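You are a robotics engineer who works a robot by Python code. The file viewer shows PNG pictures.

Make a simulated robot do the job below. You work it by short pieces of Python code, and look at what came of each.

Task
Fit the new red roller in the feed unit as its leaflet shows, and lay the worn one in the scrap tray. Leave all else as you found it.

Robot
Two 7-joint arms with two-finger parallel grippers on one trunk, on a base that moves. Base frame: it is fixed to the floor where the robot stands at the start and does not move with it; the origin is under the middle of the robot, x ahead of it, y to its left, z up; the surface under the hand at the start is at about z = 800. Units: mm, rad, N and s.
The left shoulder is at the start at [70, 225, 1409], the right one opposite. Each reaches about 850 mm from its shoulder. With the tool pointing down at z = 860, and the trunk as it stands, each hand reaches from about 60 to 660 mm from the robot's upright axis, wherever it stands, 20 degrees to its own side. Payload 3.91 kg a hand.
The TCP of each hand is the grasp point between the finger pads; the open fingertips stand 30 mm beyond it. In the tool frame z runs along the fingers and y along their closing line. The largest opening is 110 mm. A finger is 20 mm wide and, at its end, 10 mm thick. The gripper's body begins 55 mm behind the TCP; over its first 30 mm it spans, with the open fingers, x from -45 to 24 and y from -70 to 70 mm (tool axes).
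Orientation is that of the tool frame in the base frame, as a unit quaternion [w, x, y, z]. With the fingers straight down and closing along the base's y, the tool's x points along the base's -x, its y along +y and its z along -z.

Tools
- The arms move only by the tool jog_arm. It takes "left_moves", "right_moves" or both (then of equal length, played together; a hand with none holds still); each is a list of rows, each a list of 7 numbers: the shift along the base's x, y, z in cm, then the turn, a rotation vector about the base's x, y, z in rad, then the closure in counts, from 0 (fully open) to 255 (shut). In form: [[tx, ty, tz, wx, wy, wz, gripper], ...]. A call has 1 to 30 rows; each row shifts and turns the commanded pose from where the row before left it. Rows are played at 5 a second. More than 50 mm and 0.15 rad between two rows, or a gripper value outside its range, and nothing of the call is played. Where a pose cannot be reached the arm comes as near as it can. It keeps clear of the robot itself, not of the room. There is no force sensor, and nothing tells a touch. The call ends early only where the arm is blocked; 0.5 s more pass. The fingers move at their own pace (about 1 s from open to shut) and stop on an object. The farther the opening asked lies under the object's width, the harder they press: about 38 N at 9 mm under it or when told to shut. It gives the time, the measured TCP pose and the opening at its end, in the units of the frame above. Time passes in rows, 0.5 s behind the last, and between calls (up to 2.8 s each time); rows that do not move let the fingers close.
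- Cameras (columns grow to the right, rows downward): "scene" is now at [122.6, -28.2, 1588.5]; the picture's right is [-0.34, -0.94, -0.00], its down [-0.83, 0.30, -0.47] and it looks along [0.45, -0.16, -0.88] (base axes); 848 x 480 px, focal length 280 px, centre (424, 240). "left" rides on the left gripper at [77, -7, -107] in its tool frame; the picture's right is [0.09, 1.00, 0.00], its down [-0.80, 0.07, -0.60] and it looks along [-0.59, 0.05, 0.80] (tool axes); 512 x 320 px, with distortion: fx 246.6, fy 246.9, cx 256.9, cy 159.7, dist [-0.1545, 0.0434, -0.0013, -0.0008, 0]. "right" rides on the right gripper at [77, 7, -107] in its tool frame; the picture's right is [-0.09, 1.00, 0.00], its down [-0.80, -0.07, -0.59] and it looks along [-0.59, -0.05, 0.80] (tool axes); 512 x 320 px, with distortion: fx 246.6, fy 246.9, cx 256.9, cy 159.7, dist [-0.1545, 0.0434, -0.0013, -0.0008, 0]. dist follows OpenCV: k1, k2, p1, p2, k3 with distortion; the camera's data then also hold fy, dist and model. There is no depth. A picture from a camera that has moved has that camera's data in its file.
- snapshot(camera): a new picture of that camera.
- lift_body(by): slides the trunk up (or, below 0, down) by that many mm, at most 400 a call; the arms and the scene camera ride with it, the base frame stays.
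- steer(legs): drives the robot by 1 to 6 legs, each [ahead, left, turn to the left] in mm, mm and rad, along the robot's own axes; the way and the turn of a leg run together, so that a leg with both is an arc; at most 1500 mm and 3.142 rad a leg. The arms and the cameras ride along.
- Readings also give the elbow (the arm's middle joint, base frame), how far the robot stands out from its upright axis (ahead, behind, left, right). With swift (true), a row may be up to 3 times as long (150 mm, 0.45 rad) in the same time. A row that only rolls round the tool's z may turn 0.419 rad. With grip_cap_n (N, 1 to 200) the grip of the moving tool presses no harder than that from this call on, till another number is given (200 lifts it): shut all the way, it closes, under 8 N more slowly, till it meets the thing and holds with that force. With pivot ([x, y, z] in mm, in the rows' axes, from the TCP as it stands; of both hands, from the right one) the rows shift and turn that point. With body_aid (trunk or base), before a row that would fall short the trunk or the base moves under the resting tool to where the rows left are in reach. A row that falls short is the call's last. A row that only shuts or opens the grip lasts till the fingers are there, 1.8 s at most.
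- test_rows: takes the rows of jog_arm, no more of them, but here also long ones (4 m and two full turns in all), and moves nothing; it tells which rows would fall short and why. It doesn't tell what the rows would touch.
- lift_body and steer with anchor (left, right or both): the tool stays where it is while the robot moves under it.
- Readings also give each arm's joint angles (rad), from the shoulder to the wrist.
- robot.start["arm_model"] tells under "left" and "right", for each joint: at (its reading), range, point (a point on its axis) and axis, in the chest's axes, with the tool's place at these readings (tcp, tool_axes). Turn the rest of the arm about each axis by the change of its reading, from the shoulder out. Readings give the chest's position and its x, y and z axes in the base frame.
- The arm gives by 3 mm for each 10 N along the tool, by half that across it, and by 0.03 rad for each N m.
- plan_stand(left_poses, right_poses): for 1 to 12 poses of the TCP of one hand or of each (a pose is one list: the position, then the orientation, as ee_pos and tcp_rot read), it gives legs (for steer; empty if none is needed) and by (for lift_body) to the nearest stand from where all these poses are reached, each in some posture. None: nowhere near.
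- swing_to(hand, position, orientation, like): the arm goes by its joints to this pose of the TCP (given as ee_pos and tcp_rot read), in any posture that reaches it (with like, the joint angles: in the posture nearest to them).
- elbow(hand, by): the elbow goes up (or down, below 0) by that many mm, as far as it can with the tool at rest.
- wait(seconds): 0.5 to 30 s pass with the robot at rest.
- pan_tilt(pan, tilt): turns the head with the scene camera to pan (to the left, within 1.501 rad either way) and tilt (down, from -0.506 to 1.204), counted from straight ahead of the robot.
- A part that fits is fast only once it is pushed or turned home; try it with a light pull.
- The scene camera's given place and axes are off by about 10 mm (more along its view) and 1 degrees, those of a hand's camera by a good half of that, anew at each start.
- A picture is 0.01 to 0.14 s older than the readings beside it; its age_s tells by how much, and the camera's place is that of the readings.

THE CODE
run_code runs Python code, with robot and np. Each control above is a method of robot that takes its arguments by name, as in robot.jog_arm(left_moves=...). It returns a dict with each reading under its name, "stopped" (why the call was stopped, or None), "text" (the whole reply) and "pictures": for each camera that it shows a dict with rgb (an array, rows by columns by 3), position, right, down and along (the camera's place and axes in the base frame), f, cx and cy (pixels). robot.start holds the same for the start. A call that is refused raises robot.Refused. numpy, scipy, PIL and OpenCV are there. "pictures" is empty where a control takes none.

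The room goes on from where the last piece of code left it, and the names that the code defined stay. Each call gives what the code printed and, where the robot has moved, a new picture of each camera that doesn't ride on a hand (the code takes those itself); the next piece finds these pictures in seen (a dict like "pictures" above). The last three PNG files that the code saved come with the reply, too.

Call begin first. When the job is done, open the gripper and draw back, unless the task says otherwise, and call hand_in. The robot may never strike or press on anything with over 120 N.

Request:
begin()

```text
The code runs in /workdir/runs/start0.
t: 0.0
left_ee_pos: [442.8, -9.8, 1064.9]
left_tcp_rot: [-0.001, 0.001, 1.0, 0.001]
left_grip_width: 109.9
left_joint angles: [0.246, -0.127, -0.572, 1.719, 0.07, -1.993, 0.518]
left_elbow: [159.0, 177.3, 1125.9]
right_ee_pos: [334.7, -447.7, 1080.5]
right_tcp_rot: [-0.001, 0.0, 1.0, 0.0]
right_grip_width: 110.2
right_joint angles: [-0.251, 2.086, -0.365, 2.063, -0.787, 0.168, 2.103]
right_elbow: [122.7, -489.6, 1543.6]
trunk travel left (down, up): [-904.0, 36.0]
robot x, y, heading: [2.7, -0.4, -0.0]
stands out: [494.0, 265.0, 283.0, 567.0]
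chest position: [4.9, -3.0, 1409.0]
chest axes: [[1.0, 0.0, -0.003], [0.0, 1.0, 0.0022], [0.003, -0.0022, 1.0]]
head pan, tilt: [-0.349, 1.072]
at 0 s; pictures: scene
```

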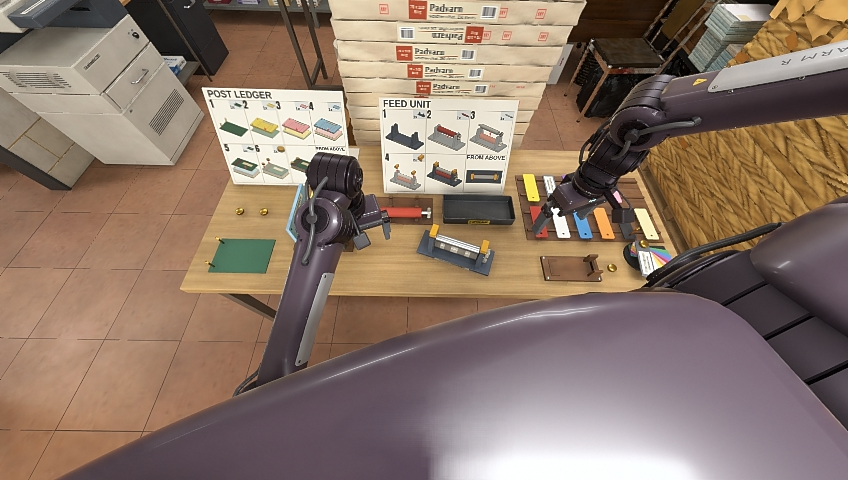

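```python
from PIL import Image
import cv2, json
print(robot.start.keys())
print(robot.start["arm_model"])
def save(p,name,scale=1,crop=None):
    im=Image.fromarray(np.asarray(p['rgb']).astype(np.uint8))
    if crop: im=im.crop(crop)
    if scale!=1: im=im.resize((int(im.width*scale),int(im.height*scale)),Image.LANCZOS)
    im.save(name)
s=robot.snapshot(camera='scene'); print(s.keys()); 
ps=s['pictures']['scene']
print({k:v for k,v in ps.items() if k!='rgb'})
save(ps,'s.png',5,(360,85,560,290))
l=robot.snapshot(camera='left')['pictures']['left']; save(l,'l.png',2)
r=robot.snapshot(camera='right')['pictures']['right']; save(r,'r.png',2)
print({k:v for k,v in l.items() if k!='rgb'})
```

```text
dict_keys(['stopped', 'text', 't', 'left_ee_pos', 'left_tcp_rot', 'left_grip_width', 'left_joint angles', 'left_elbow', 'right_ee_pos', 'right_tcp_rot', 'right_grip_width', 'right_joint angles', 'right_elbow', 'trunk travel left (down, up)', 'robot x, y, heading', 'stands out', 'chest position', 'chest axes', 'head pan, tilt', 'pictures', 'arm_model'])
{'left': {'at': [0.24662, -0.12671, -0.57177, 1.7195, 0.07051, -1.99334, 0.51906], 'range': [[-1.15192, 2.96706], [-0.40143, 2.56563], [-2.56563, 2.56563], [0.03491, 2.51327], [-1.46608, 1.46608], [-2.00713, 2.00713], [-3.00197, 3.00197]], 'point': [[65.8, 158.1, 0.0], [65.8, 228.1, -0.1], [87.9, 216.5, -86.6], [155.3, 178.8, -282.9], [377.1, 29.0, -182.9], [436.3, -4.9, -151.7], [436.6, -5.0, -206.7]], 'axis': [[0.0, -1.0, 0.0022], [0.969, 0.0005, 0.2471], [-0.2451, 0.1285, 0.9609], [-0.5506, -0.8343, -0.0288], [-0.3607, 0.2066, 0.9095], [-0.4962, -0.8682, 0.0004], [-0.005, 0.0034, 1.0]], 'slides': [False, False, False, False, False, False, False], 'tcp': [437.3, -5.5, -341.7], 'tool_axes': [[-1.0, 0.0001, -0.005], [0.0001, 1.0, -0.0034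], [0.005, -0.0034, -1.0]]}, 'right': {'at': [-0.25168, 2.08637, -0.36442, 2.0628, -0.78697, 0.16825, 2.10225], 'range': [[-1.15192, 2.96706], [-0.40143, 2.56563], [-2.56563, 2.56563], [0.03491, 2.51327], [-1.46608, 1.46608], [-2.00713, 2.00713], [-3.00197, 3.00197]], 'point': [[65.8, -151.9, 0.7], [65.8, -221.9, 0.9], [76.7, -300.1, 44.1], [118.8, -486.2, 134.2], [320.7, -430.6, -60.1], [327.4, -441.7, -134.0], [327.7, -441.8, -189.0]], 'axis': [[0.0, -1.0, 0.0022], [-0.9693, 0.0005, 0.2461], [0.1213, -0.8689, 0.4798], [0.5455, 0.4622, 0.6992], [0.4987, -0.8494, 0.1725], [0.8622, 0.5066, 0.0022], [0.0045, -0.0032, -1.0]], 'slides': [False, False, False, False, False, False, False], 'tcp': [328.3, -442.3, -324.0], 'tool_axes': [[-1.0, 0.0002, -0.0045], [0.0003, 1.0, -0.0032], [0.0045, -0.0032, -1.0]]}}
dict_keys(['stopped', 'text', 'taken', 'pictures'])
{'position': array([ 122.6,  -28.2, 1588.5]), 'right': array([-0.3426, -0.9395, -0.001 ]), 'down': array([-0.8266,  0.3019, -0.475 ]), 'along': array([ 0.4465, -0.1619, -0.88  ]), 'f': 280.2, 'cx': 424.0, 'cy': 240.0, 'age_s': 0.019}
{'position': array([ 367.2,  -17.5, 1171.9]), 'right': array([-0.0886,  0.996 ,  0.0012]), 'down': array([0.8007, 0.0705, 0.5948]), 'along': array([ 0.5923,  0.0537, -0.8039]), 'f': 246.6, 'cx': 256.9, 'cy': 159.7, 'fy': 246.9, 'dist': array([-0.1545,  0.0434, -0.0013, -0.0008,  0.    ]), 'model': 'radial', 'age_s': 0.041}
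at 0 s; pictures: s.png, l.png, r.png
```

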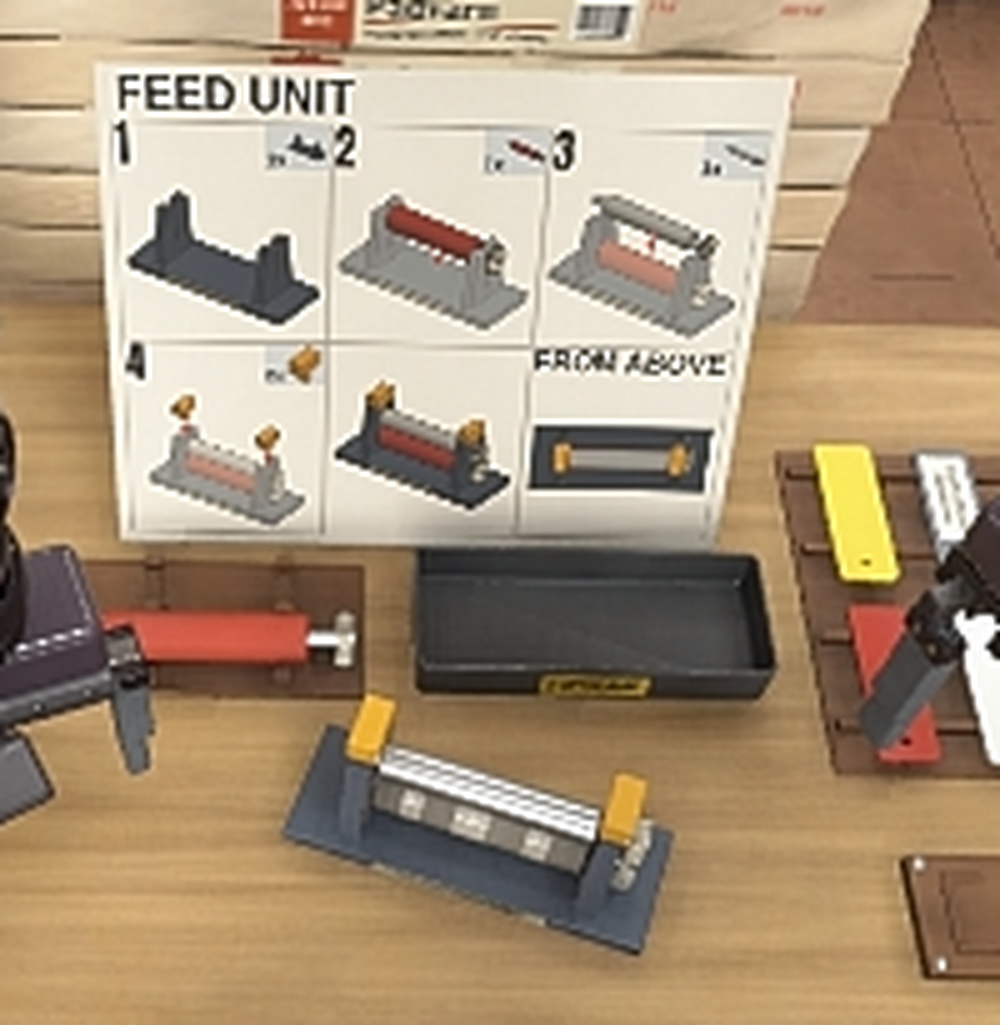

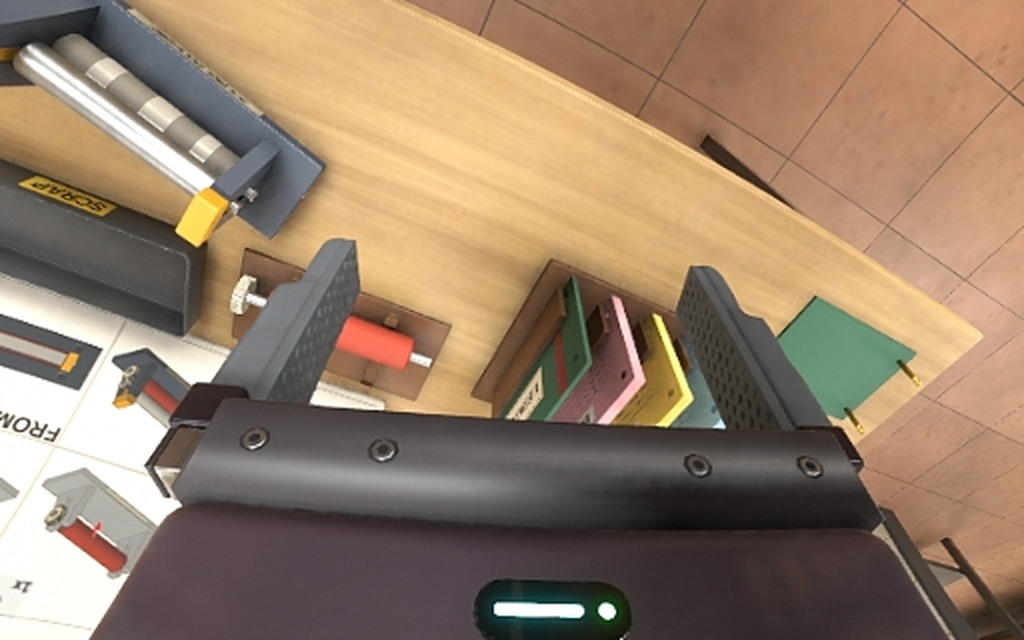

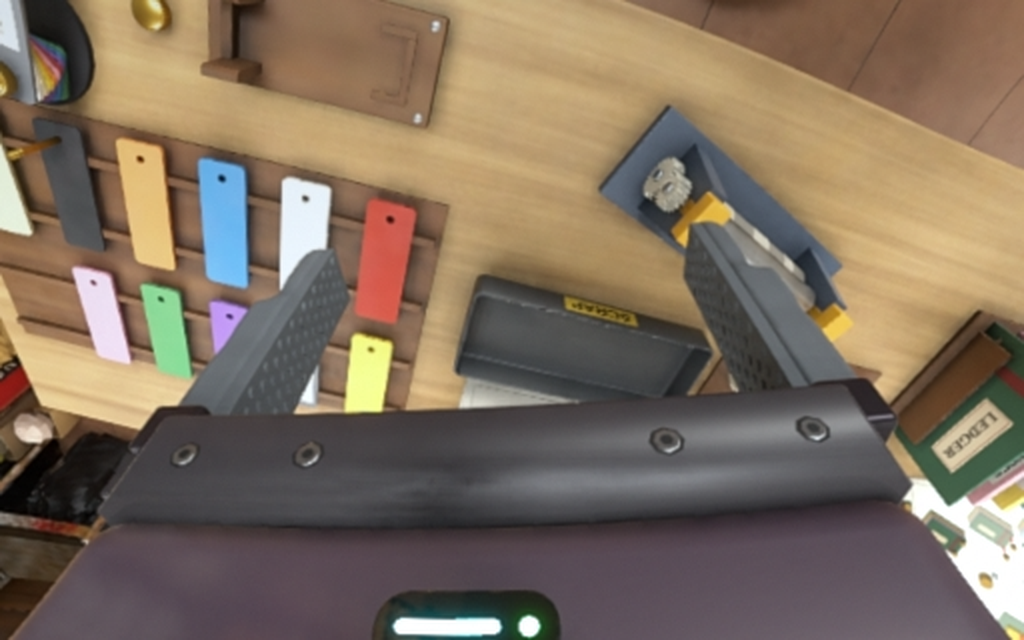

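```python
from scipy.spatial.transform import Rotation as R
np.set_printoptions(precision=2,suppress=True,linewidth=150)
def ray(p,u,v):
    if 'dist' in p:
        K=np.array([[p['f'],0,p['cx']],[0,p['fy'],p['cy']],[0,0,1]])
        x,y=cv2.undistortPointsIter(np.array([[[u,v]]],float),K,np.array(p['dist']),None,None,(3,100,1e-9))[0,0]
    else:
        x=(u-p['cx'])/p['f']; y=(v-p['cy'])/p['f']
    d=x*np.array(p['right'])+y*np.array(p['down'])+np.array(p['along'])
    return np.array(p['position'],float),d/np.linalg.norm(d)
def onz(p,u,v,z):
    o,d=ray(p,u,v); return o+d*(z-o[2])/d[2]
def proj(p,X):
    X=np.atleast_2d(X).astype(float)-p['position']
    c=np.stack([X@p['right'],X@p['down'],X@p['along']],1)
    K=np.array([[p['f'],0,p['cx']],[0,p.get('fy',p['f']),p['cy']],[0,0,1]])
    return cv2.projectPoints(c,np.zeros(3),np.zeros(3),K,np.array(p.get('dist',np.zeros(5)),float))[0][:,0]
def tri(obs):
    A=np.zeros((3,3));b=np.zeros(3);rs=[]
    for p,u,v in obs:
        o,d=ray(p,u,v);M=np.eye(3)-np.outer(d,d);A+=M;b+=M@o;rs.append((o,M))
    X=np.linalg.solve(A,b)
    return X,[round(float(np.linalg.norm(M@(X-o))),1) for o,M in rs]
def sc(u,v): return (360+u/5,85+v/5)
for n,(u,v) in dict(b1=(283,835),b2=(640,950),b3=(673,833),b4=(330,727),tray1=(418,693),tray2=(770,697),leaf1=(122,541),leaf2=(715,548),rb1=(365,567),rb2=(365,698)).items():
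    print(n,onz(ps,*sc(u,v),800))
print(tri([(ps,*sc(283,835)),(l,325/2,166/2),(r,841/2,268/2)]))
print(tri([(ps,*sc(640,950)),(r,668/2,106/2)]))
print(tri([(ps,*sc(673,833)),(r,600/2,188/2)]))
print(tri([(ps,*sc(330,727)),(l,273/2,238/2)]))
print('clipL',tri([(ps,*sc(372,725)),(l,197/2,218/2),(r,835/2,322/2)]))
print('clipR',tri([(ps,*sc(624,803)),(r,700/2,217/2)]))
for u,v in [(182,290),(660,297),(238,148),(640,152)]: print(onz(ps,u,v,800))
```

```text
b1 [ 490.57 -136.94  800.  ]
b2 [ 344.99 -312.51  800.  ]
b3 [ 408.2  -366.52  800.  ]
b4 [ 553.83 -191.56  800.  ]
tray1 [ 558.28 -255.14  800.  ]
tray2 [ 475.79 -471.89  800.  ]
leaf1 [ 746.07 -106.55  800.  ]
leaf2 [ 597.51 -495.12  800.  ]
rb1 [ 666.33 -258.95  800.  ]
rb2 [ 566.68 -220.88  800.  ]
(array([ 500.69, -145.59,  802.94]), [13.4, 6.9, 7.5])
(array([ 356.12, -322.98,  771.23]), [2.9, 2.9])
(array([ 422.59, -379.35,  772.27]), [4.1, 4.1])
(array([ 537.97, -182.76,  845.78]), [8.1, 8.1])
clipL (array([ 501.99, -202.1 ,  893.7 ]), [8.3, 8.2, 2.2])
clipR (array([ 413.23, -320.53,  866.82]), [2.0, 2.0])
[609.24 547.2  800.  ]
[ 114.36 -747.58  800.  ]
[1153.03  367.07  800.  ]
[  598.98 -1085.46   800.  ]
at 0 s; pictures: none, as the robot has not moved
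```

```python
R0=np.diag([-1.,1,-1])
def Rz(deg): return R.from_euler('z',deg,degrees=True).as_matrix()
def Ry(deg): return R.from_euler('y',deg,degrees=True).as_matrix()
def Rx(deg): return R.from_euler('x',deg,degrees=True).as_matrix()
def down(yaw,pitch=0,roll=0): return Rz(yaw)@Ry(-pitch)@Rx(roll)@R0   # pitch>0: fingers point ahead
def q2m(q): return R.from_quat([q[1],q[2],q[3],q[0]]).as_matrix()
def m2q(M):
    q=R.from_matrix(M).as_quat(); return [float(q[3]),float(q[0]),float(q[1]),float(q[2])]
ST=dict(robot.start); G={'left':0,'right':0}
def upd(res):
    for k,v in res.items():
        if k not in('pictures',): ST[k]=v
    if res.get('stopped'): print('STOPPED:',res['stopped'])
    return res
def pose(h): return np.array(ST[h+'_ee_pos'],float),q2m(ST[h+'_tcp_rot'])
def mkrows(h,pos,M=None,step=30,ang=0.12,g=None,frm=None):
    p0,M0=frm if frm is not None else pose(h)
    if M is None: M=M0
    d=np.array(pos,float)-p0; w=R.from_matrix(M@M0.T).as_rotvec()
    n=max(1,int(np.ceil(np.linalg.norm(d)/step)),int(np.ceil(np.linalg.norm(w)/ang)))
    g=G[h] if g is None else g
    return [list(map(float,d/n/10))+list(map(float,w/n))+[g] for _ in range(n)]
def play(h,rows,**kw):
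    for i in range(0,len(rows),30):
        res=upd(robot.jog_arm(**{h+'_moves':rows[i:i+30]},**kw))
        if res.get('stopped'): break
    return res
def move(h,pos,M=None,step=30,ang=0.12,quiet=False,**kw):
    if M is None: M=pose(h)[1]
    res=play(h,mkrows(h,pos,M,step,ang),**kw)
    p,Mm=pose(h)
    if not quiet: print(h,'at',p,'err',p-np.array(pos),'rot err deg',np.degrees(R.from_matrix(Mm@M.T).as_rotvec()),'w',ST[h+'_grip_width'])
    return res
def test(h,pos,M=None):
    r=robot.test_rows(**{h+'_moves':mkrows(h,pos,M,50,0.15)}); print(r['text'])
PICS={}
def snap(h,name,scale=2,rot=True):
    p=robot.snapshot(camera=h)['pictures'][h]; PICS[name]=p
    p['tcp']=pose(h) if h!='scene' else None
    save(p,name+'.png',scale); return p
test('left',[480,-170,1100],down(-21,10))
test('right',[250,-520,1120],down(0))
```

```text
left hand would fall short: row 1, 2, 3, 4 (row 1: the arm would meet the robot's body; short by 39.0 mm and 0.087 rad; another posture of the arm reaches the last pose; with body_aid the robot looks for a place from which the rows are in reach)
every row is in reach
at 0 s; pictures: scene
```

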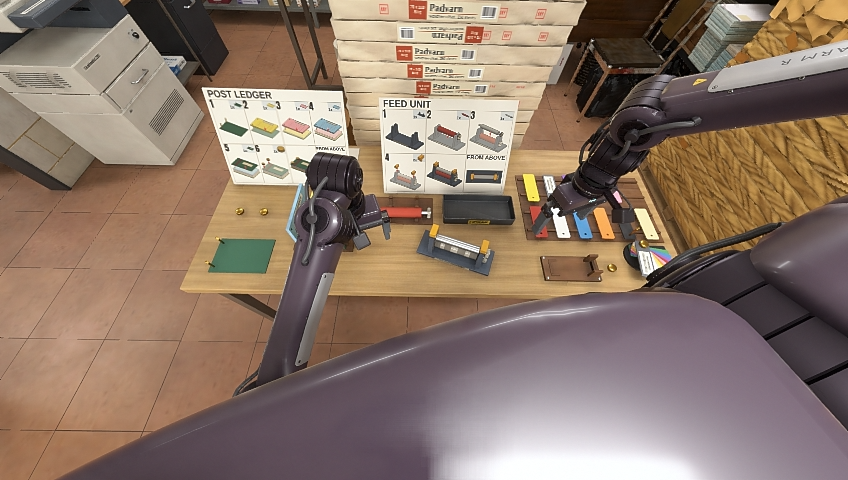

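```python
res=upd(robot.elbow(hand='left',by=250)); print(res['text'])
res=upd(robot.steer(legs=[[0,0,-0.40]])); print(res['text'])
res=upd(robot.pan_tilt(pan=-0.08,tilt=1.0)); 
```

```text
t: 0.8
left_ee_pos: [442.7, -10.1, 1064.6]
left_tcp_rot: [-0.001, 0.001, 1.0, 0.001]
left_grip_width: 109.9
left_joint angles: [0.248, -0.127, -0.572, 1.717, 0.07, -1.993, 0.52]
left_elbow: [159.0, 177.3, 1125.9]
left hand out of reach, approached as far as the arm can: row 1
right_ee_pos: [334.8, -447.5, 1080.2]
right_tcp_rot: [-0.002, 0.0, 1.0, 0.0]
right_grip_width: 110.2
right_joint angles: [-0.255, 2.086, -0.361, 2.061, -0.789, 0.169, 2.101]
right_elbow: [124.8, -487.5, 1543.5]
trunk travel left (down, up): [-904.0, 36.0]
robot x, y, heading: [2.7, -0.4, -0.0]
stands out: [494.0, 265.0, 283.0, 567.0]
chest position: [4.9, -3.0, 1409.0]
chest axes: [[1.0, 0.0, -0.003], [0.0, 1.0, 0.0022], [0.003, -0.0022, 1.0]]
head pan, tilt: [-0.349, 1.072]
t: 2.2
left_ee_pos: [403.8, -182.0, 1063.8]
left_tcp_rot: [0.0, 0.199, 0.98, 0.002]
left_grip_width: 109.9
left_joint angles: [0.248, -0.127, -0.571, 1.717, 0.07, -1.993, 0.518]
left_elbow: [213.0, 101.8, 1124.0]
right_ee_pos: [133.7, -541.8, 1080.7]
right_tcp_rot: [0.0, 0.198, 0.98, 0.001]
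right_grip_width: 110.2
right_joint angles: [-0.255, 2.086, -0.36, 2.063, -0.789, 0.169, 2.103]
right_elbow: [-78.7, -500.5, 1542.5]
trunk travel left (down, up): [-904.0, 36.0]
robot x, y, heading: [-1.7, 0.5, -0.396]
stands out: [494.0, 265.0, 282.0, 569.0]
chest position: [1.1, -6.7, 1409.4]
chest axes: [[0.9211, -0.3893, -0.0021], [0.3893, 0.9211, 0.0033], [0.0007, -0.0039, 1.0]]
head pan, tilt: [-0.349, 1.072]
at 3 s; pictures: scene
```

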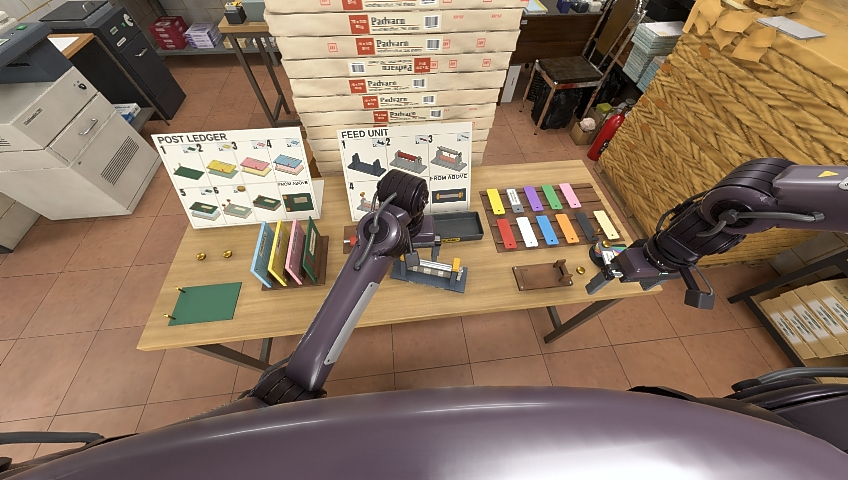

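```python
snap('left','a1')
test('left',[520,-230,1080],down(-21,25))
test('left',[560,-240,1050],down(-21,35))
test('left',[480,-215,1080],down(-21,0))
print(ST['left_tcp_rot'], R.from_matrix(pose('left')[1]@R0.T).as_rotvec())
```

```text
every row is in reach
every row is in reach
left hand would fall short: row 1, 2 (row 1: the arm would meet the robot's body; short by 40.0 mm and 0.017 rad; another posture of the arm reaches the last pose; with body_aid the robot looks for a place from which the rows are in reach)
[0.0, 0.199, 0.98, 0.001] [ 0.   0.  -0.4]
at 3 s; pictures: scene, a1.png
```

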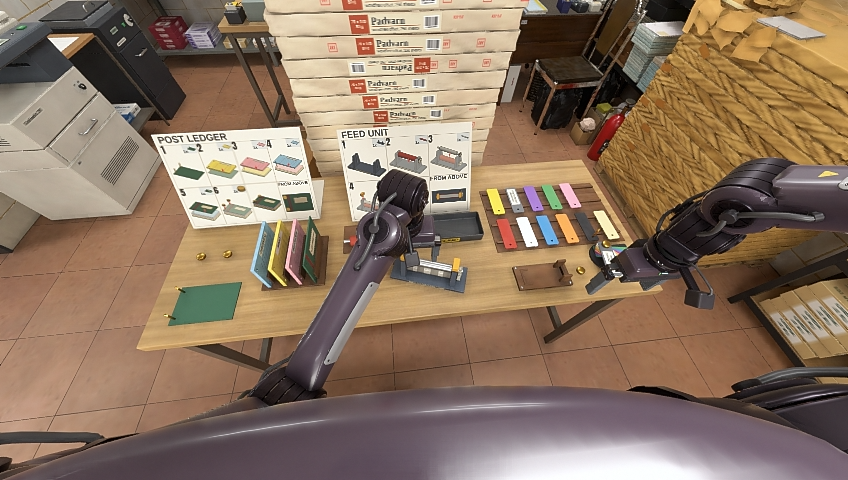

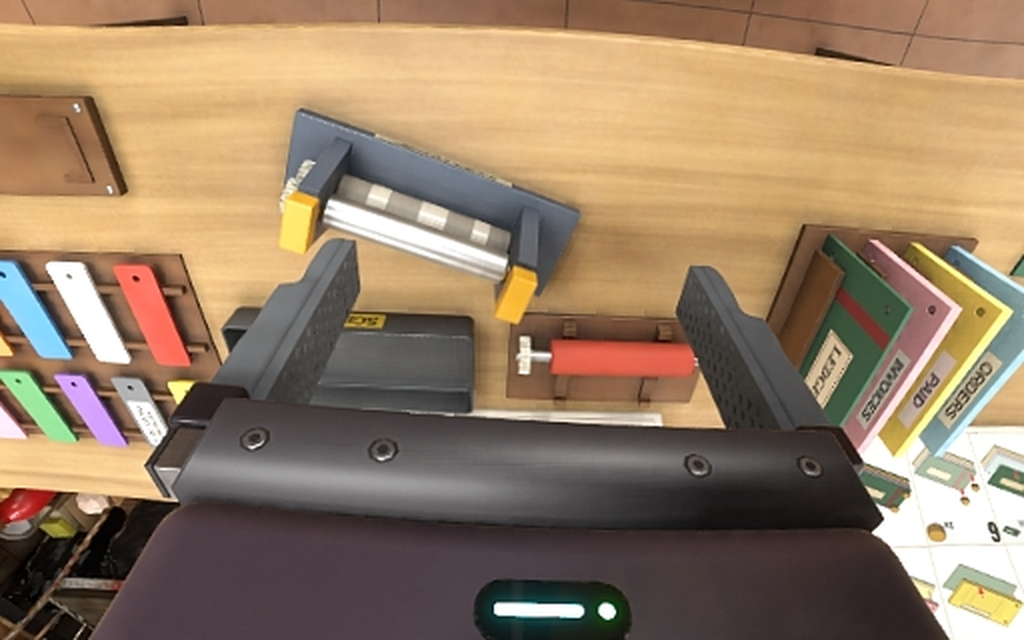

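```python
move('left',[560,-240,1070],down(-21,35))
p=snap('left','a2')
Image.fromarray(p['rgb'][:215]).rotate(180).resize((1536,645),Image.LANCZOS).save('a2.png')
```

```text
left at [ 560.2 -238.2 1070.9] err [0.2 1.8 0.9] rot err deg [0.15 0.06 0.26] w 109.9
at 6 s; pictures: scene, a2.png
```

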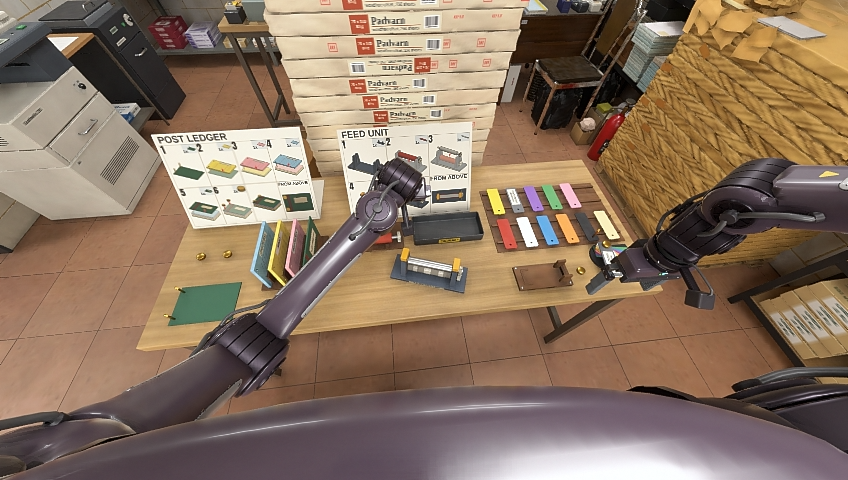

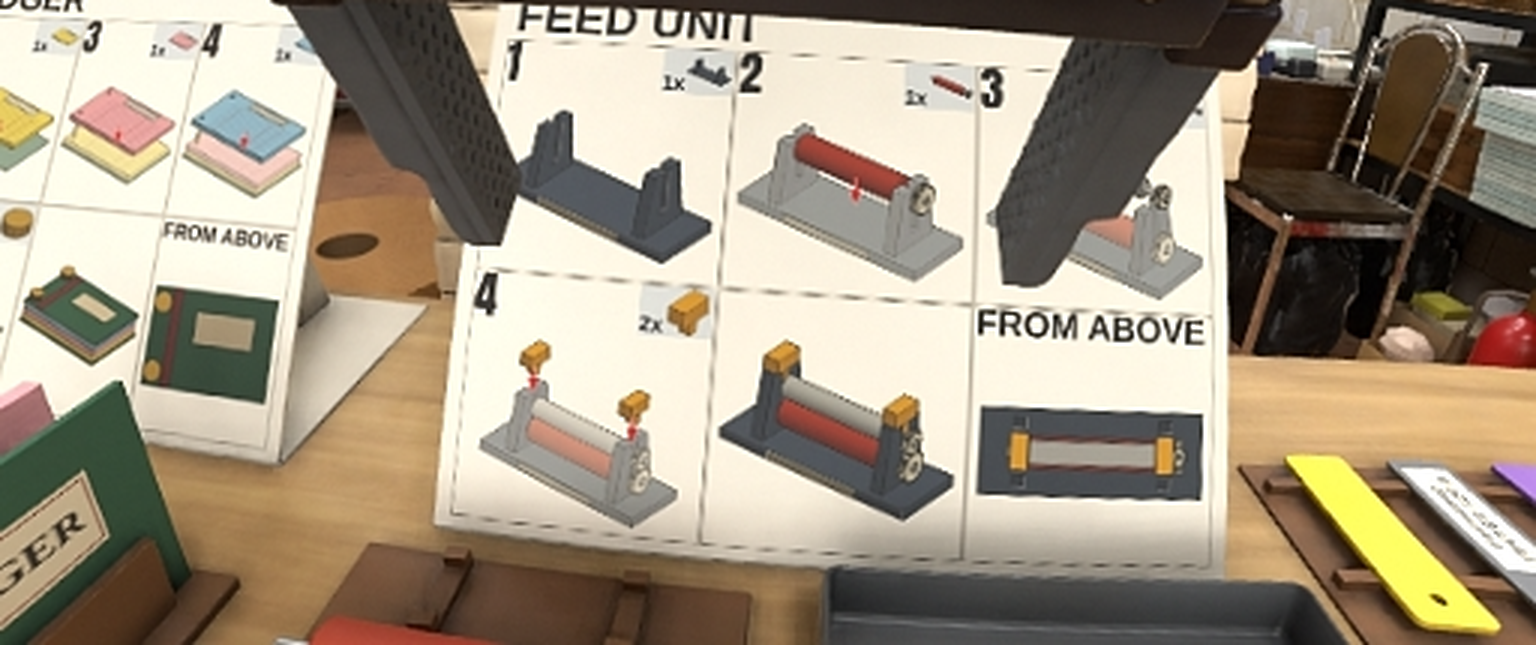

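```python
a1=PICS['a1'];a2=PICS['a2']
s2=seen['scene']
def rp(u,v,H=215,k=3): return (512-u/k-0.5,H-v/k-0.5)
print('leaf BL',tri([(a2,*rp(436,527)),(ps,*sc(122,541)),(s2,351.5,221)]))
print('leaf TR',tri([(ps,*sc(795,78)),(s2,472,122)]))
print('leaf "1" corner',tri([(a2,*rp(737,52)),(ps,*sc(333,128))]))
print('leaf mid',tri([(a2,*rp(717,287)),(ps,*sc(329,342))]))
print('leaf mid2',tri([(a2,*rp(972,305)),(ps,*sc(533,345))]))
print('rb corner',tri([(a2,*rp(751,594)),(a1,507/2,397/2),(ps,*sc(365,567))]))
save(s2,'s.png',6,(330,110,500,305))
```

```text
leaf BL (array([ 793.97, -112.56,  757.02]), [15.8, 11.0, 7.9])
leaf TR (array([ 702.46, -520.48, 1087.11]), [1.7, 1.7])
leaf "1" corner (array([ 796.77, -288.94, 1048.57]), [7.1, 7.1])
leaf mid (array([ 728.87, -263.83,  954.41]), [9.2, 9.2])
leaf mid2 (array([ 666.54, -362.87,  971.26]), [1.0, 1.0])
rb corner (array([ 634.73, -257.91,  857.92]), [13.5, 4.2, 15.9])
at 6 s; pictures: s.png
```

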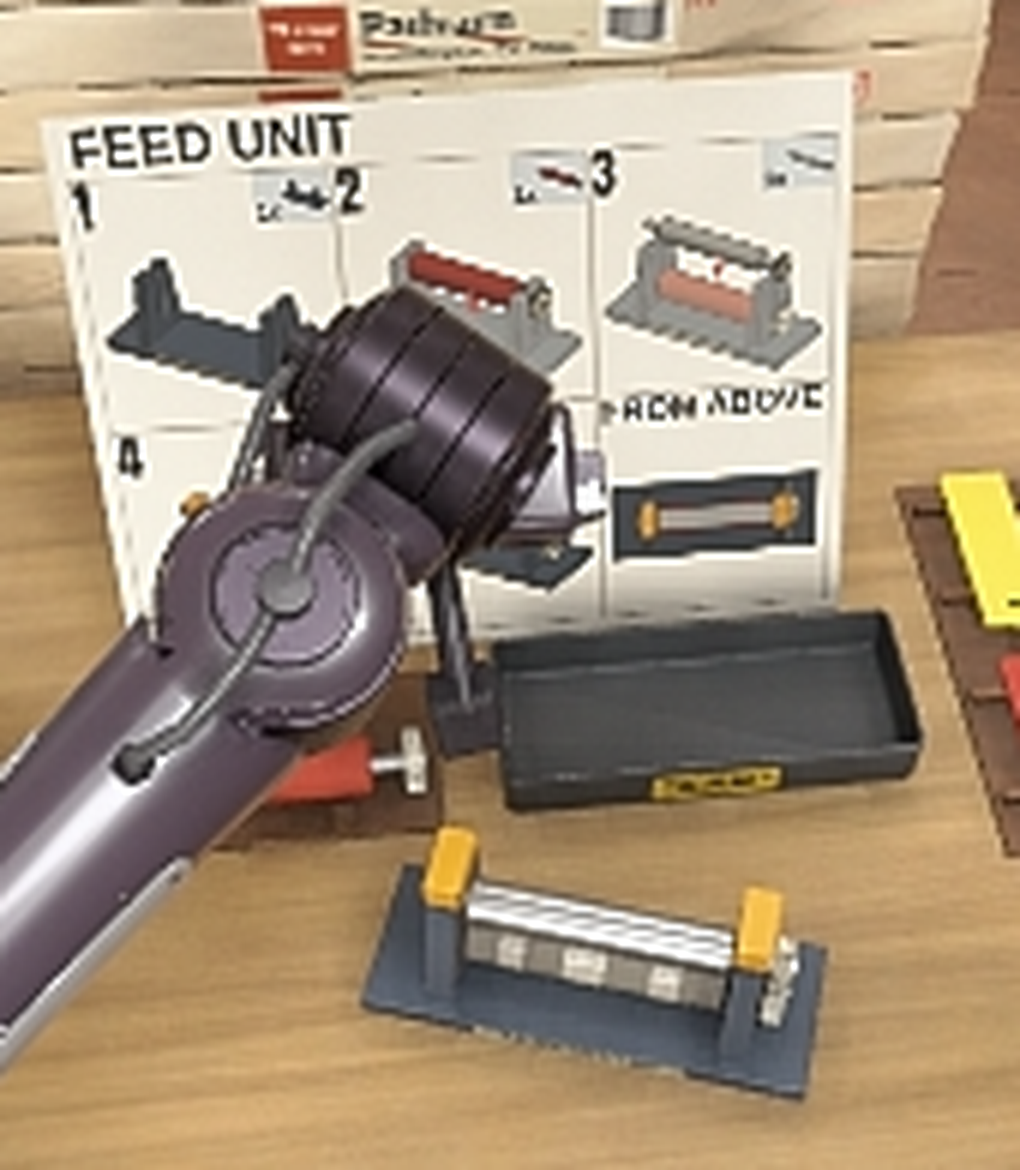

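```python
def tb(n,t,z): return Rz(-21)@np.array([n,t,z],float)
print(Rz(21)@pose('left')[0])
test('left',tb(680,-90,1050),down(-25,35))
move('left',tb(680,-90,1050),down(-25,35))
p=snap('left','a3')
Image.fromarray(p['rgb'][:215]).rotate(180).resize((1536,645),Image.LANCZOS).save('a3.png')
move('left',tb(670,-10,960),down(-21,35))
p=snap('left','a4')
Image.fromarray(p['rgb'][:215]).rotate(180).resize((1536,645),Image.LANCZOS).save('a4.png')
```

```text
[ 608.36  -21.62 1070.9 ]
every row is in reach
left at [ 601.6 -327.6 1051.6] err [-0.98  0.11  1.6 ] rot err deg [-0.35 -0.01 -0.43] w 109.9
left at [ 620.8 -249.3  958.2] err [-1.12  0.14 -1.8 ] rot err deg [0.11 0.06 0.36] w 109.9
at 9 s; pictures: scene, a3.png, a4.png
```

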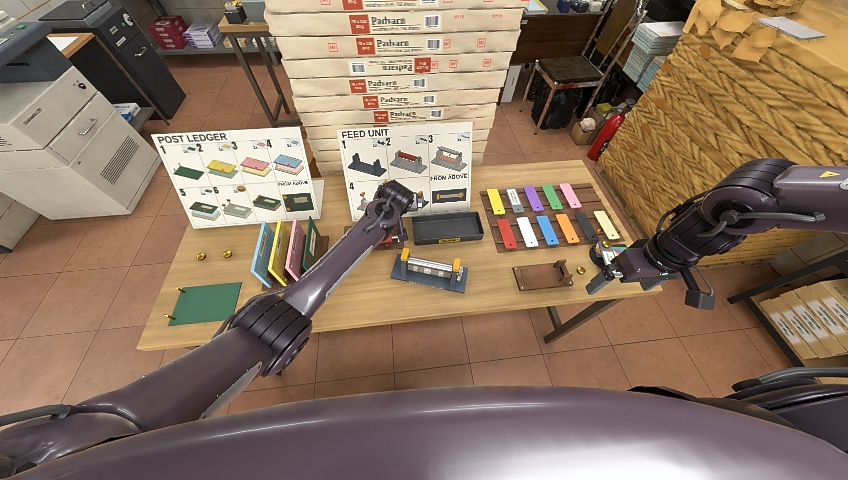

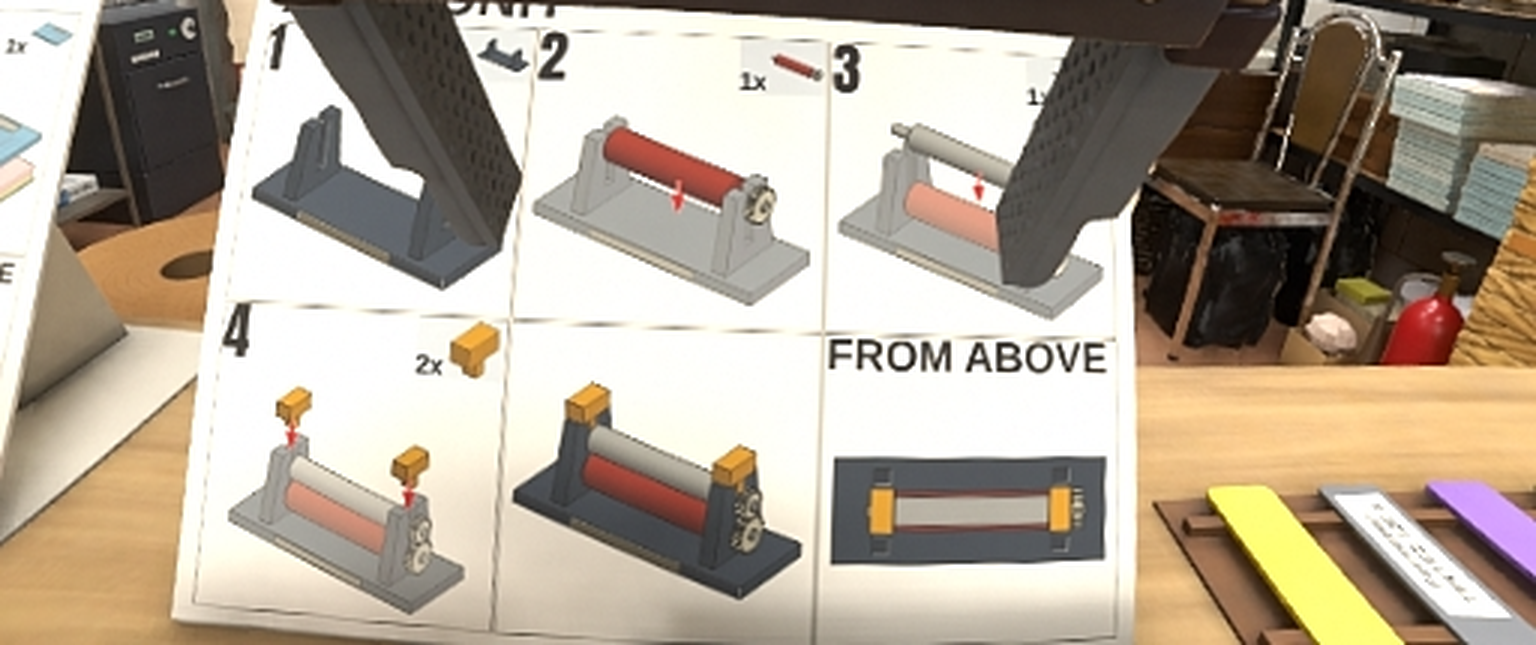

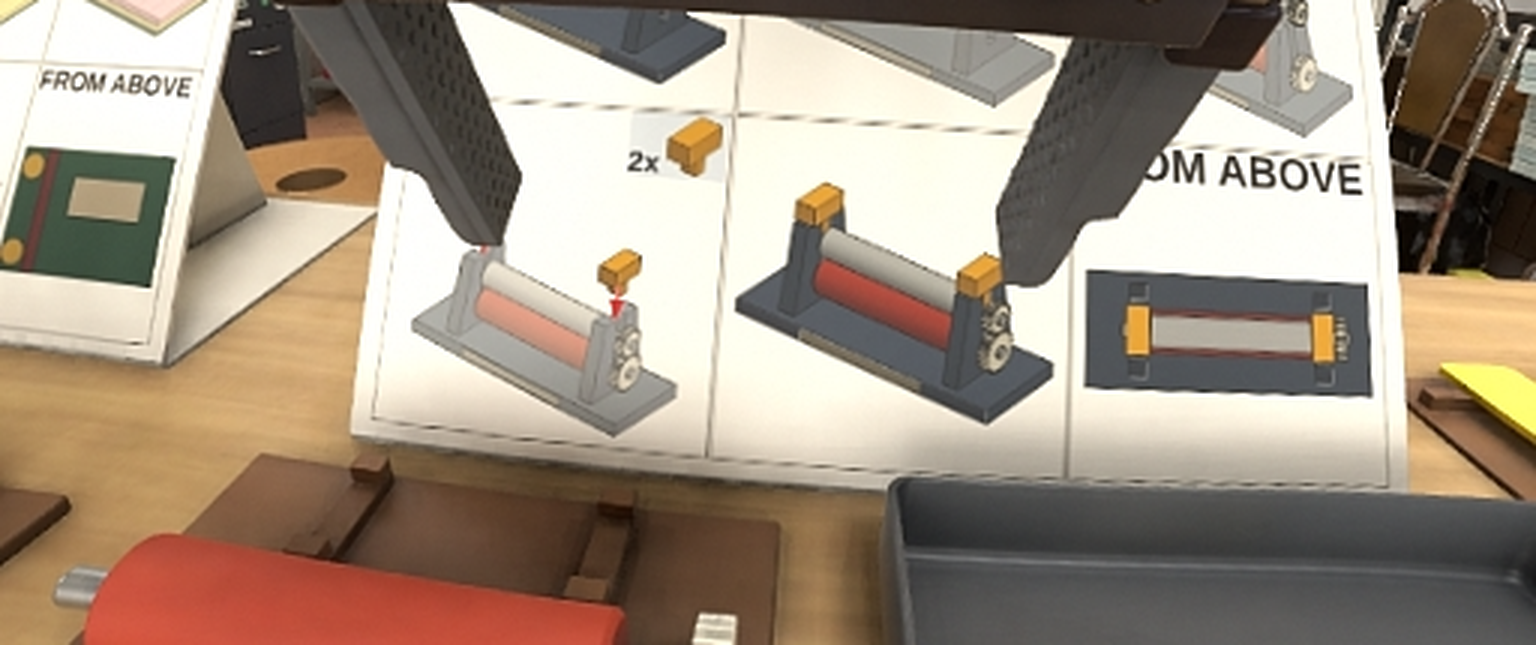

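```python
def show(name,k=3,H=215):
    p=PICS[name]
    Image.fromarray(p['rgb'][:H]).rotate(180).resize((512*k,H*k),Image.LANCZOS).save(name+'.png')
move('left',tb(640,-10,1030),down(-21,30))
for pos,M in [([470,-255,1000],down(-39,15)),([450,-240,980],down(-39,20)),([450,-240,980],down(-39,0))]:
    test('left',pos,M)
print(ST['left_joint angles'],ST['left_elbow'])
```

```text
left at [ 595.4 -238.9 1030.9] err [ 1.49 -0.21  0.9 ] rot err deg [ 0.08  0.02 -0.23] w 109.9
every row is in reach
every row is in reach
every row is in reach
[0.555, -0.021, -0.627, 1.244, 0.045, -1.29, 0.609] [305.3, 95.2, 1164.4]
at 10 s; pictures: scene
```

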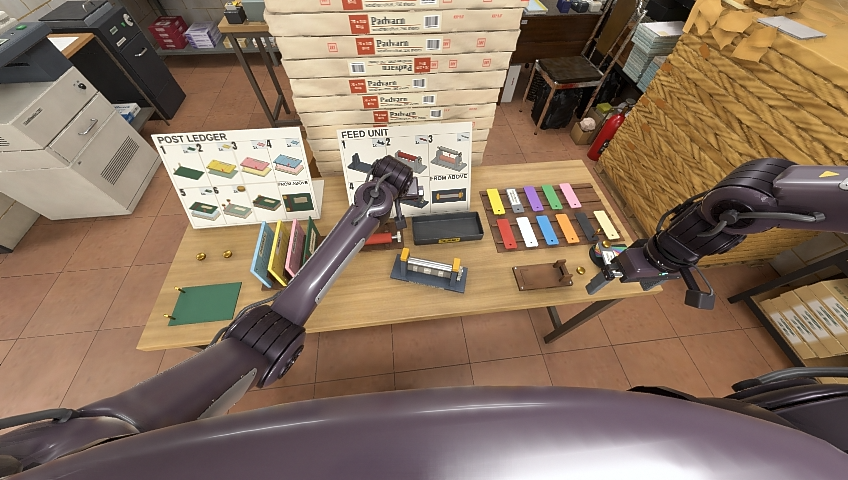

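```python
move('left',[540,-190,1000],down(-21,0)); snap('left','b0'); show('b0')
move('left',[455,-250,980],down(-39,0)); snap('left','b1'); show('b1')
move('left',[420,-222,950],down(-39,15)); snap('left','b2'); show('b2')
```

```text
left at [ 539.3 -191.3 1000.1] err [-0.7 -1.3  0.1] rot err deg [-0.02 -0.11 -0.2 ] w 109.9
left at [ 454.6 -249.8  979.3] err [-0.4  0.2 -0.7] rot err deg [ 0.03 -0.25  0.72] w 109.9
left at [ 420.1 -221.5  949.7] err [ 0.1  0.5 -0.3] rot err deg [ 0.23  0.26 -0.5 ] w 109.9
at 15 s; pictures: scene, b0.png, b1.png, b2.png
```

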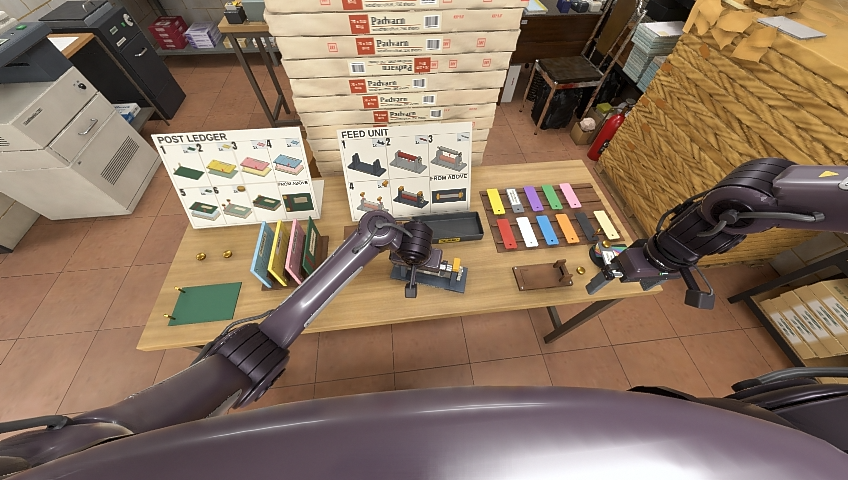

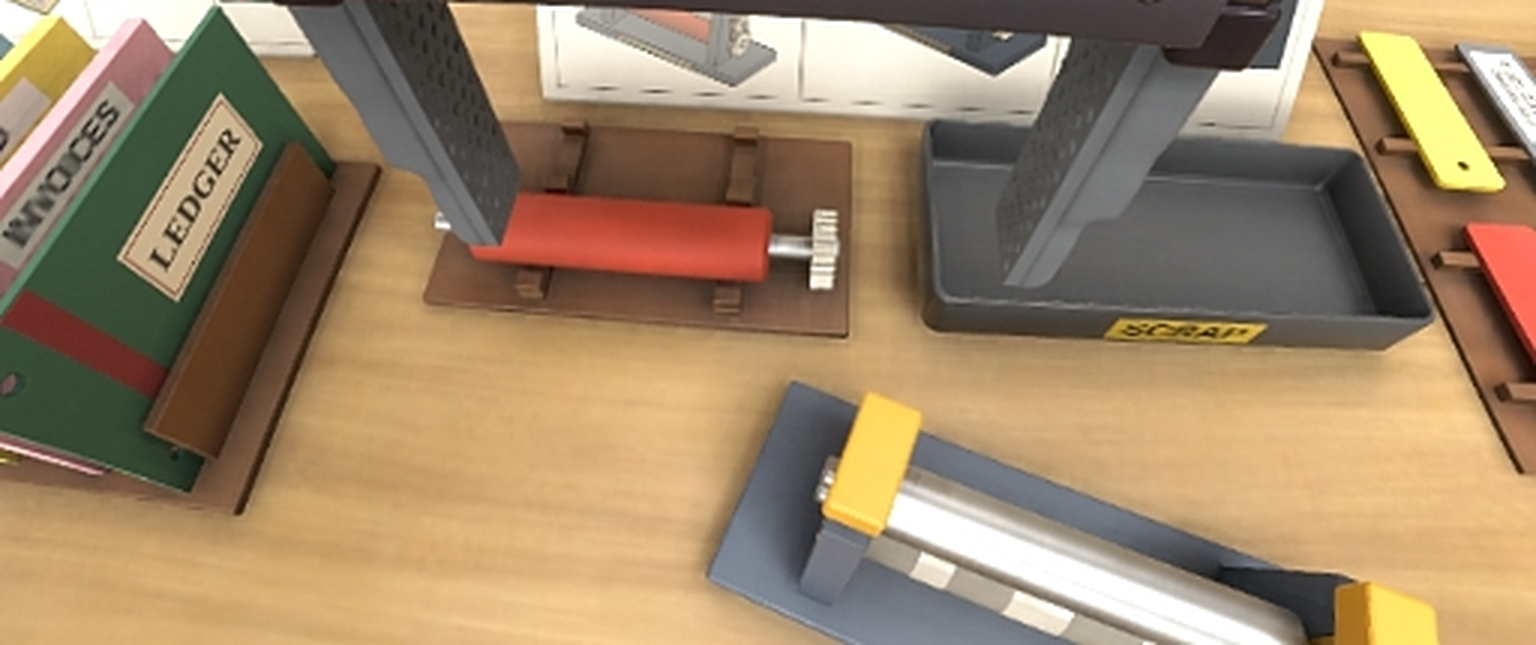

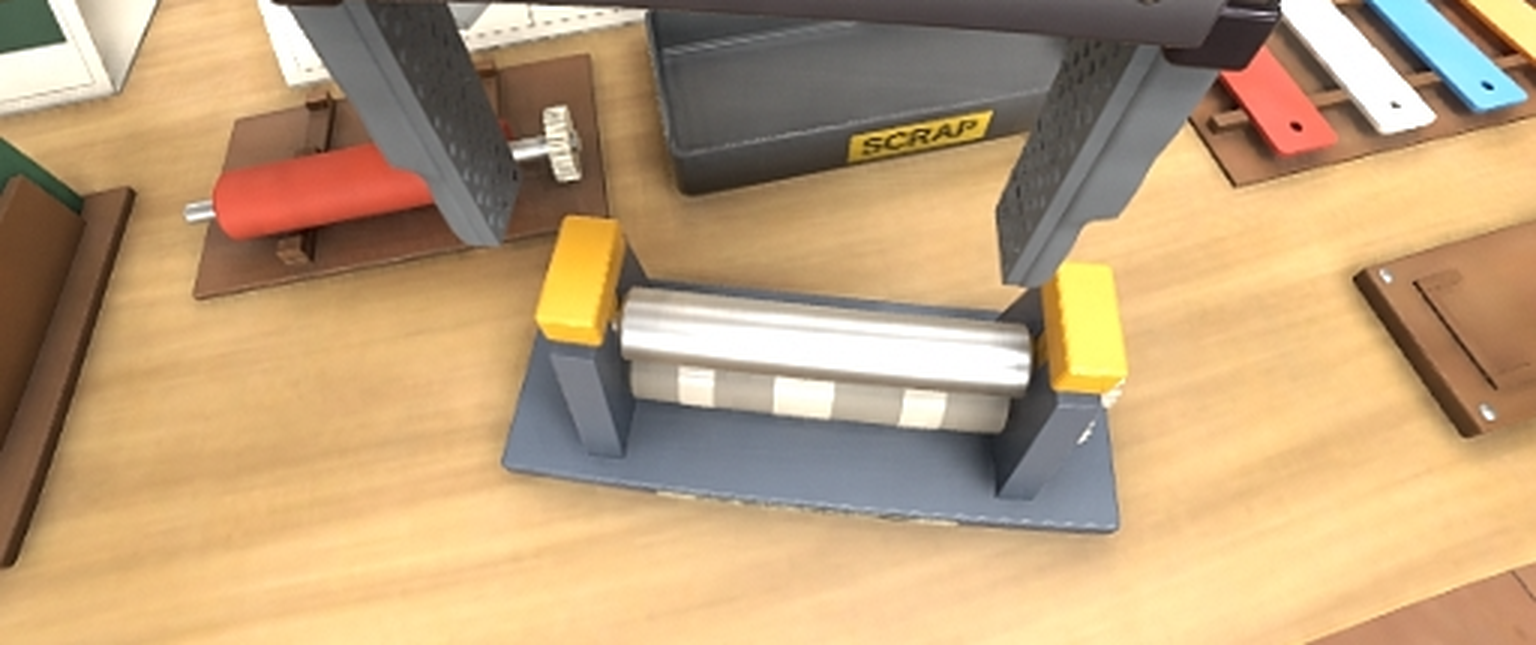

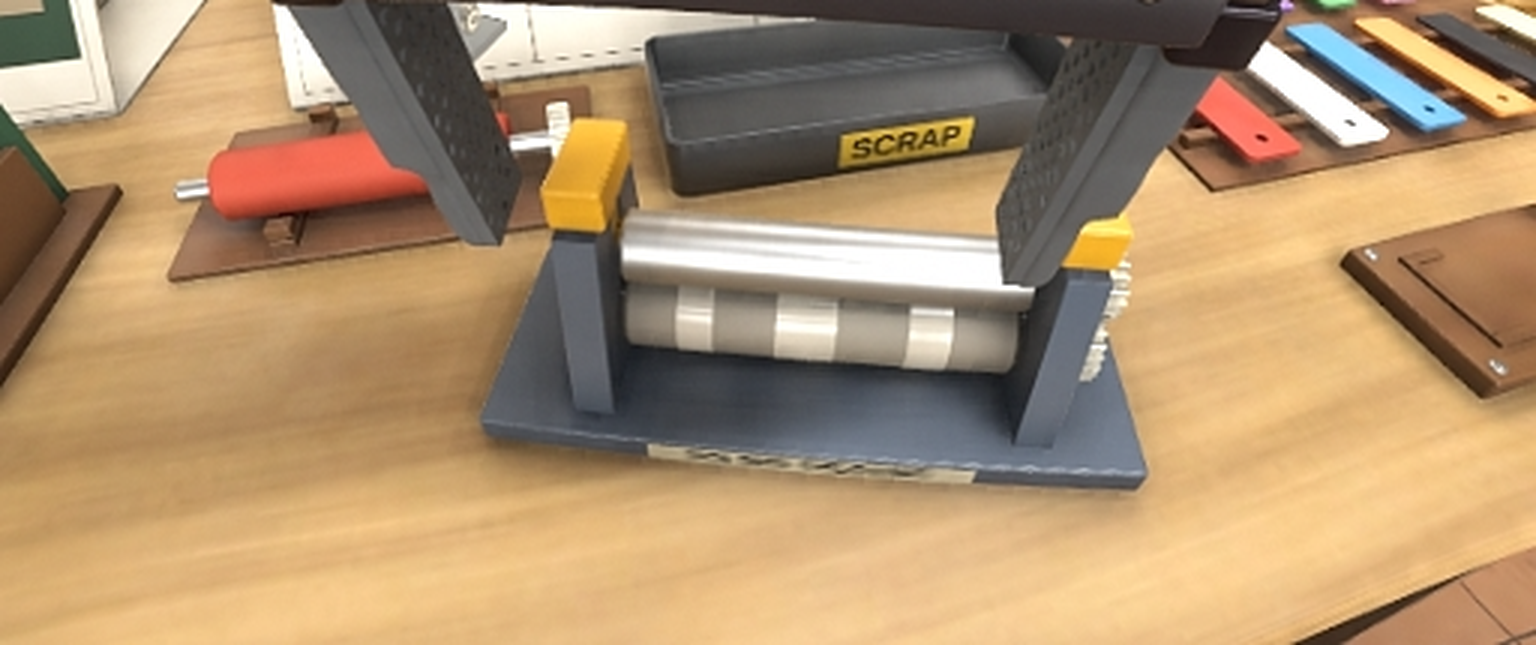

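```python
print(ST['left_joint angles'])
move('left',[450,-240,1000],down(-39,0))
test('left',[450,-240,1000],down(-129,0))
test('left',[450,-240,1000],down(51,0))
move('left',[490,-190,980],down(-129,0)); snap('left','c1'); show('c1'); print(ST['left_joint angles'])
test('left',[510,-165,950],down(-129,20))
```

```text
[0.476, 0.075, -0.778, 1.365, -1.077, -1.267, 1.546]
left at [ 451.  -241.4 1002.4] err [ 1.  -1.4  2.4] rot err deg [-0.18 -0.18 -0.05] w 109.9
every row is in reach
left hand would fall short: row 7, 8, 9, 10, 11 (row 7: joint 5, 7 at its end (1 is at the shoulder); short by 1.0 mm and 0.14 rad; the last pose is in reach with the trunk moved by -50.0 mm; with body_aid the robot looks for a place from which the rows are in reach)
left at [ 489.8 -188.   979.4] err [-0.2  2.  -0.6] rot err deg [ 0.3  -0.36 -0.18] w 109.9
[1.613, 0.012, -2.244, 1.204, -0.944, 0.258, 0.979]
every row is in reach
at 21 s; pictures: scene, c1.png
```

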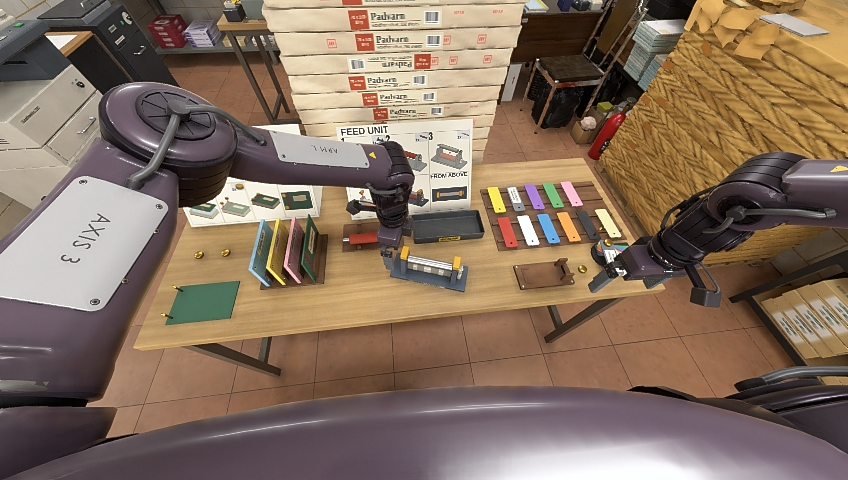

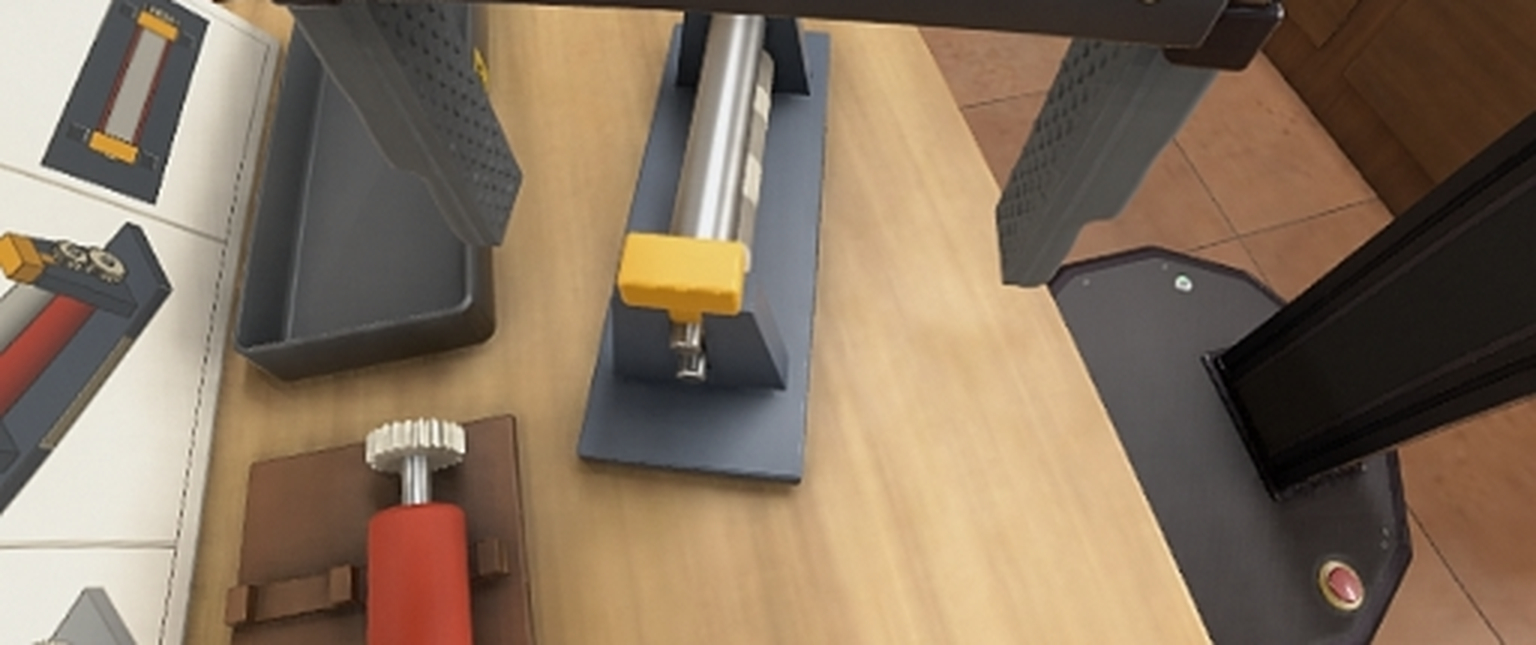

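```python
move('left',[515,-165,945],down(-129,20)); snap('left','c2'); show('c2'); print(ST['left_joint angles'])
test('left',[450,-240,1000],down(-129,-15))
move('left',[450,-240,1010],down(-129,-15)); snap('left','c3'); show('c3'); print(ST['left_joint angles'])
move('left',[560,-170,1010],down(-111,-15)); snap('left','c4'); show('c4'); print(ST['left_joint angles'])
```

```text
left at [ 516.6 -165.5  944.7] err [ 1.6 -0.5 -0.3] rot err deg [-0.14  0.24  0.03] w 109.9
[1.456, 0.251, -2.169, 1.115, -0.71, 0.428, 0.738]
every row is in reach
left at [ 447.7 -240.5 1010.6] err [-2.3 -0.5  0.6] rot err deg [-0.18  0.02  0.1 ] w 109.9
[1.567, -0.325, -2.21, 0.941, -1.258, 0.225, 1.025]
left at [ 561.7 -169.2 1008. ] err [ 1.7  0.8 -2. ] rot err deg [-0.02  0.06 -0.04] w 109.9
[1.504, -0.204, -2.276, 0.654, -1.288, 0.34, 0.951]
at 26 s; pictures: scene, c2.png, c3.png, c4.png
```

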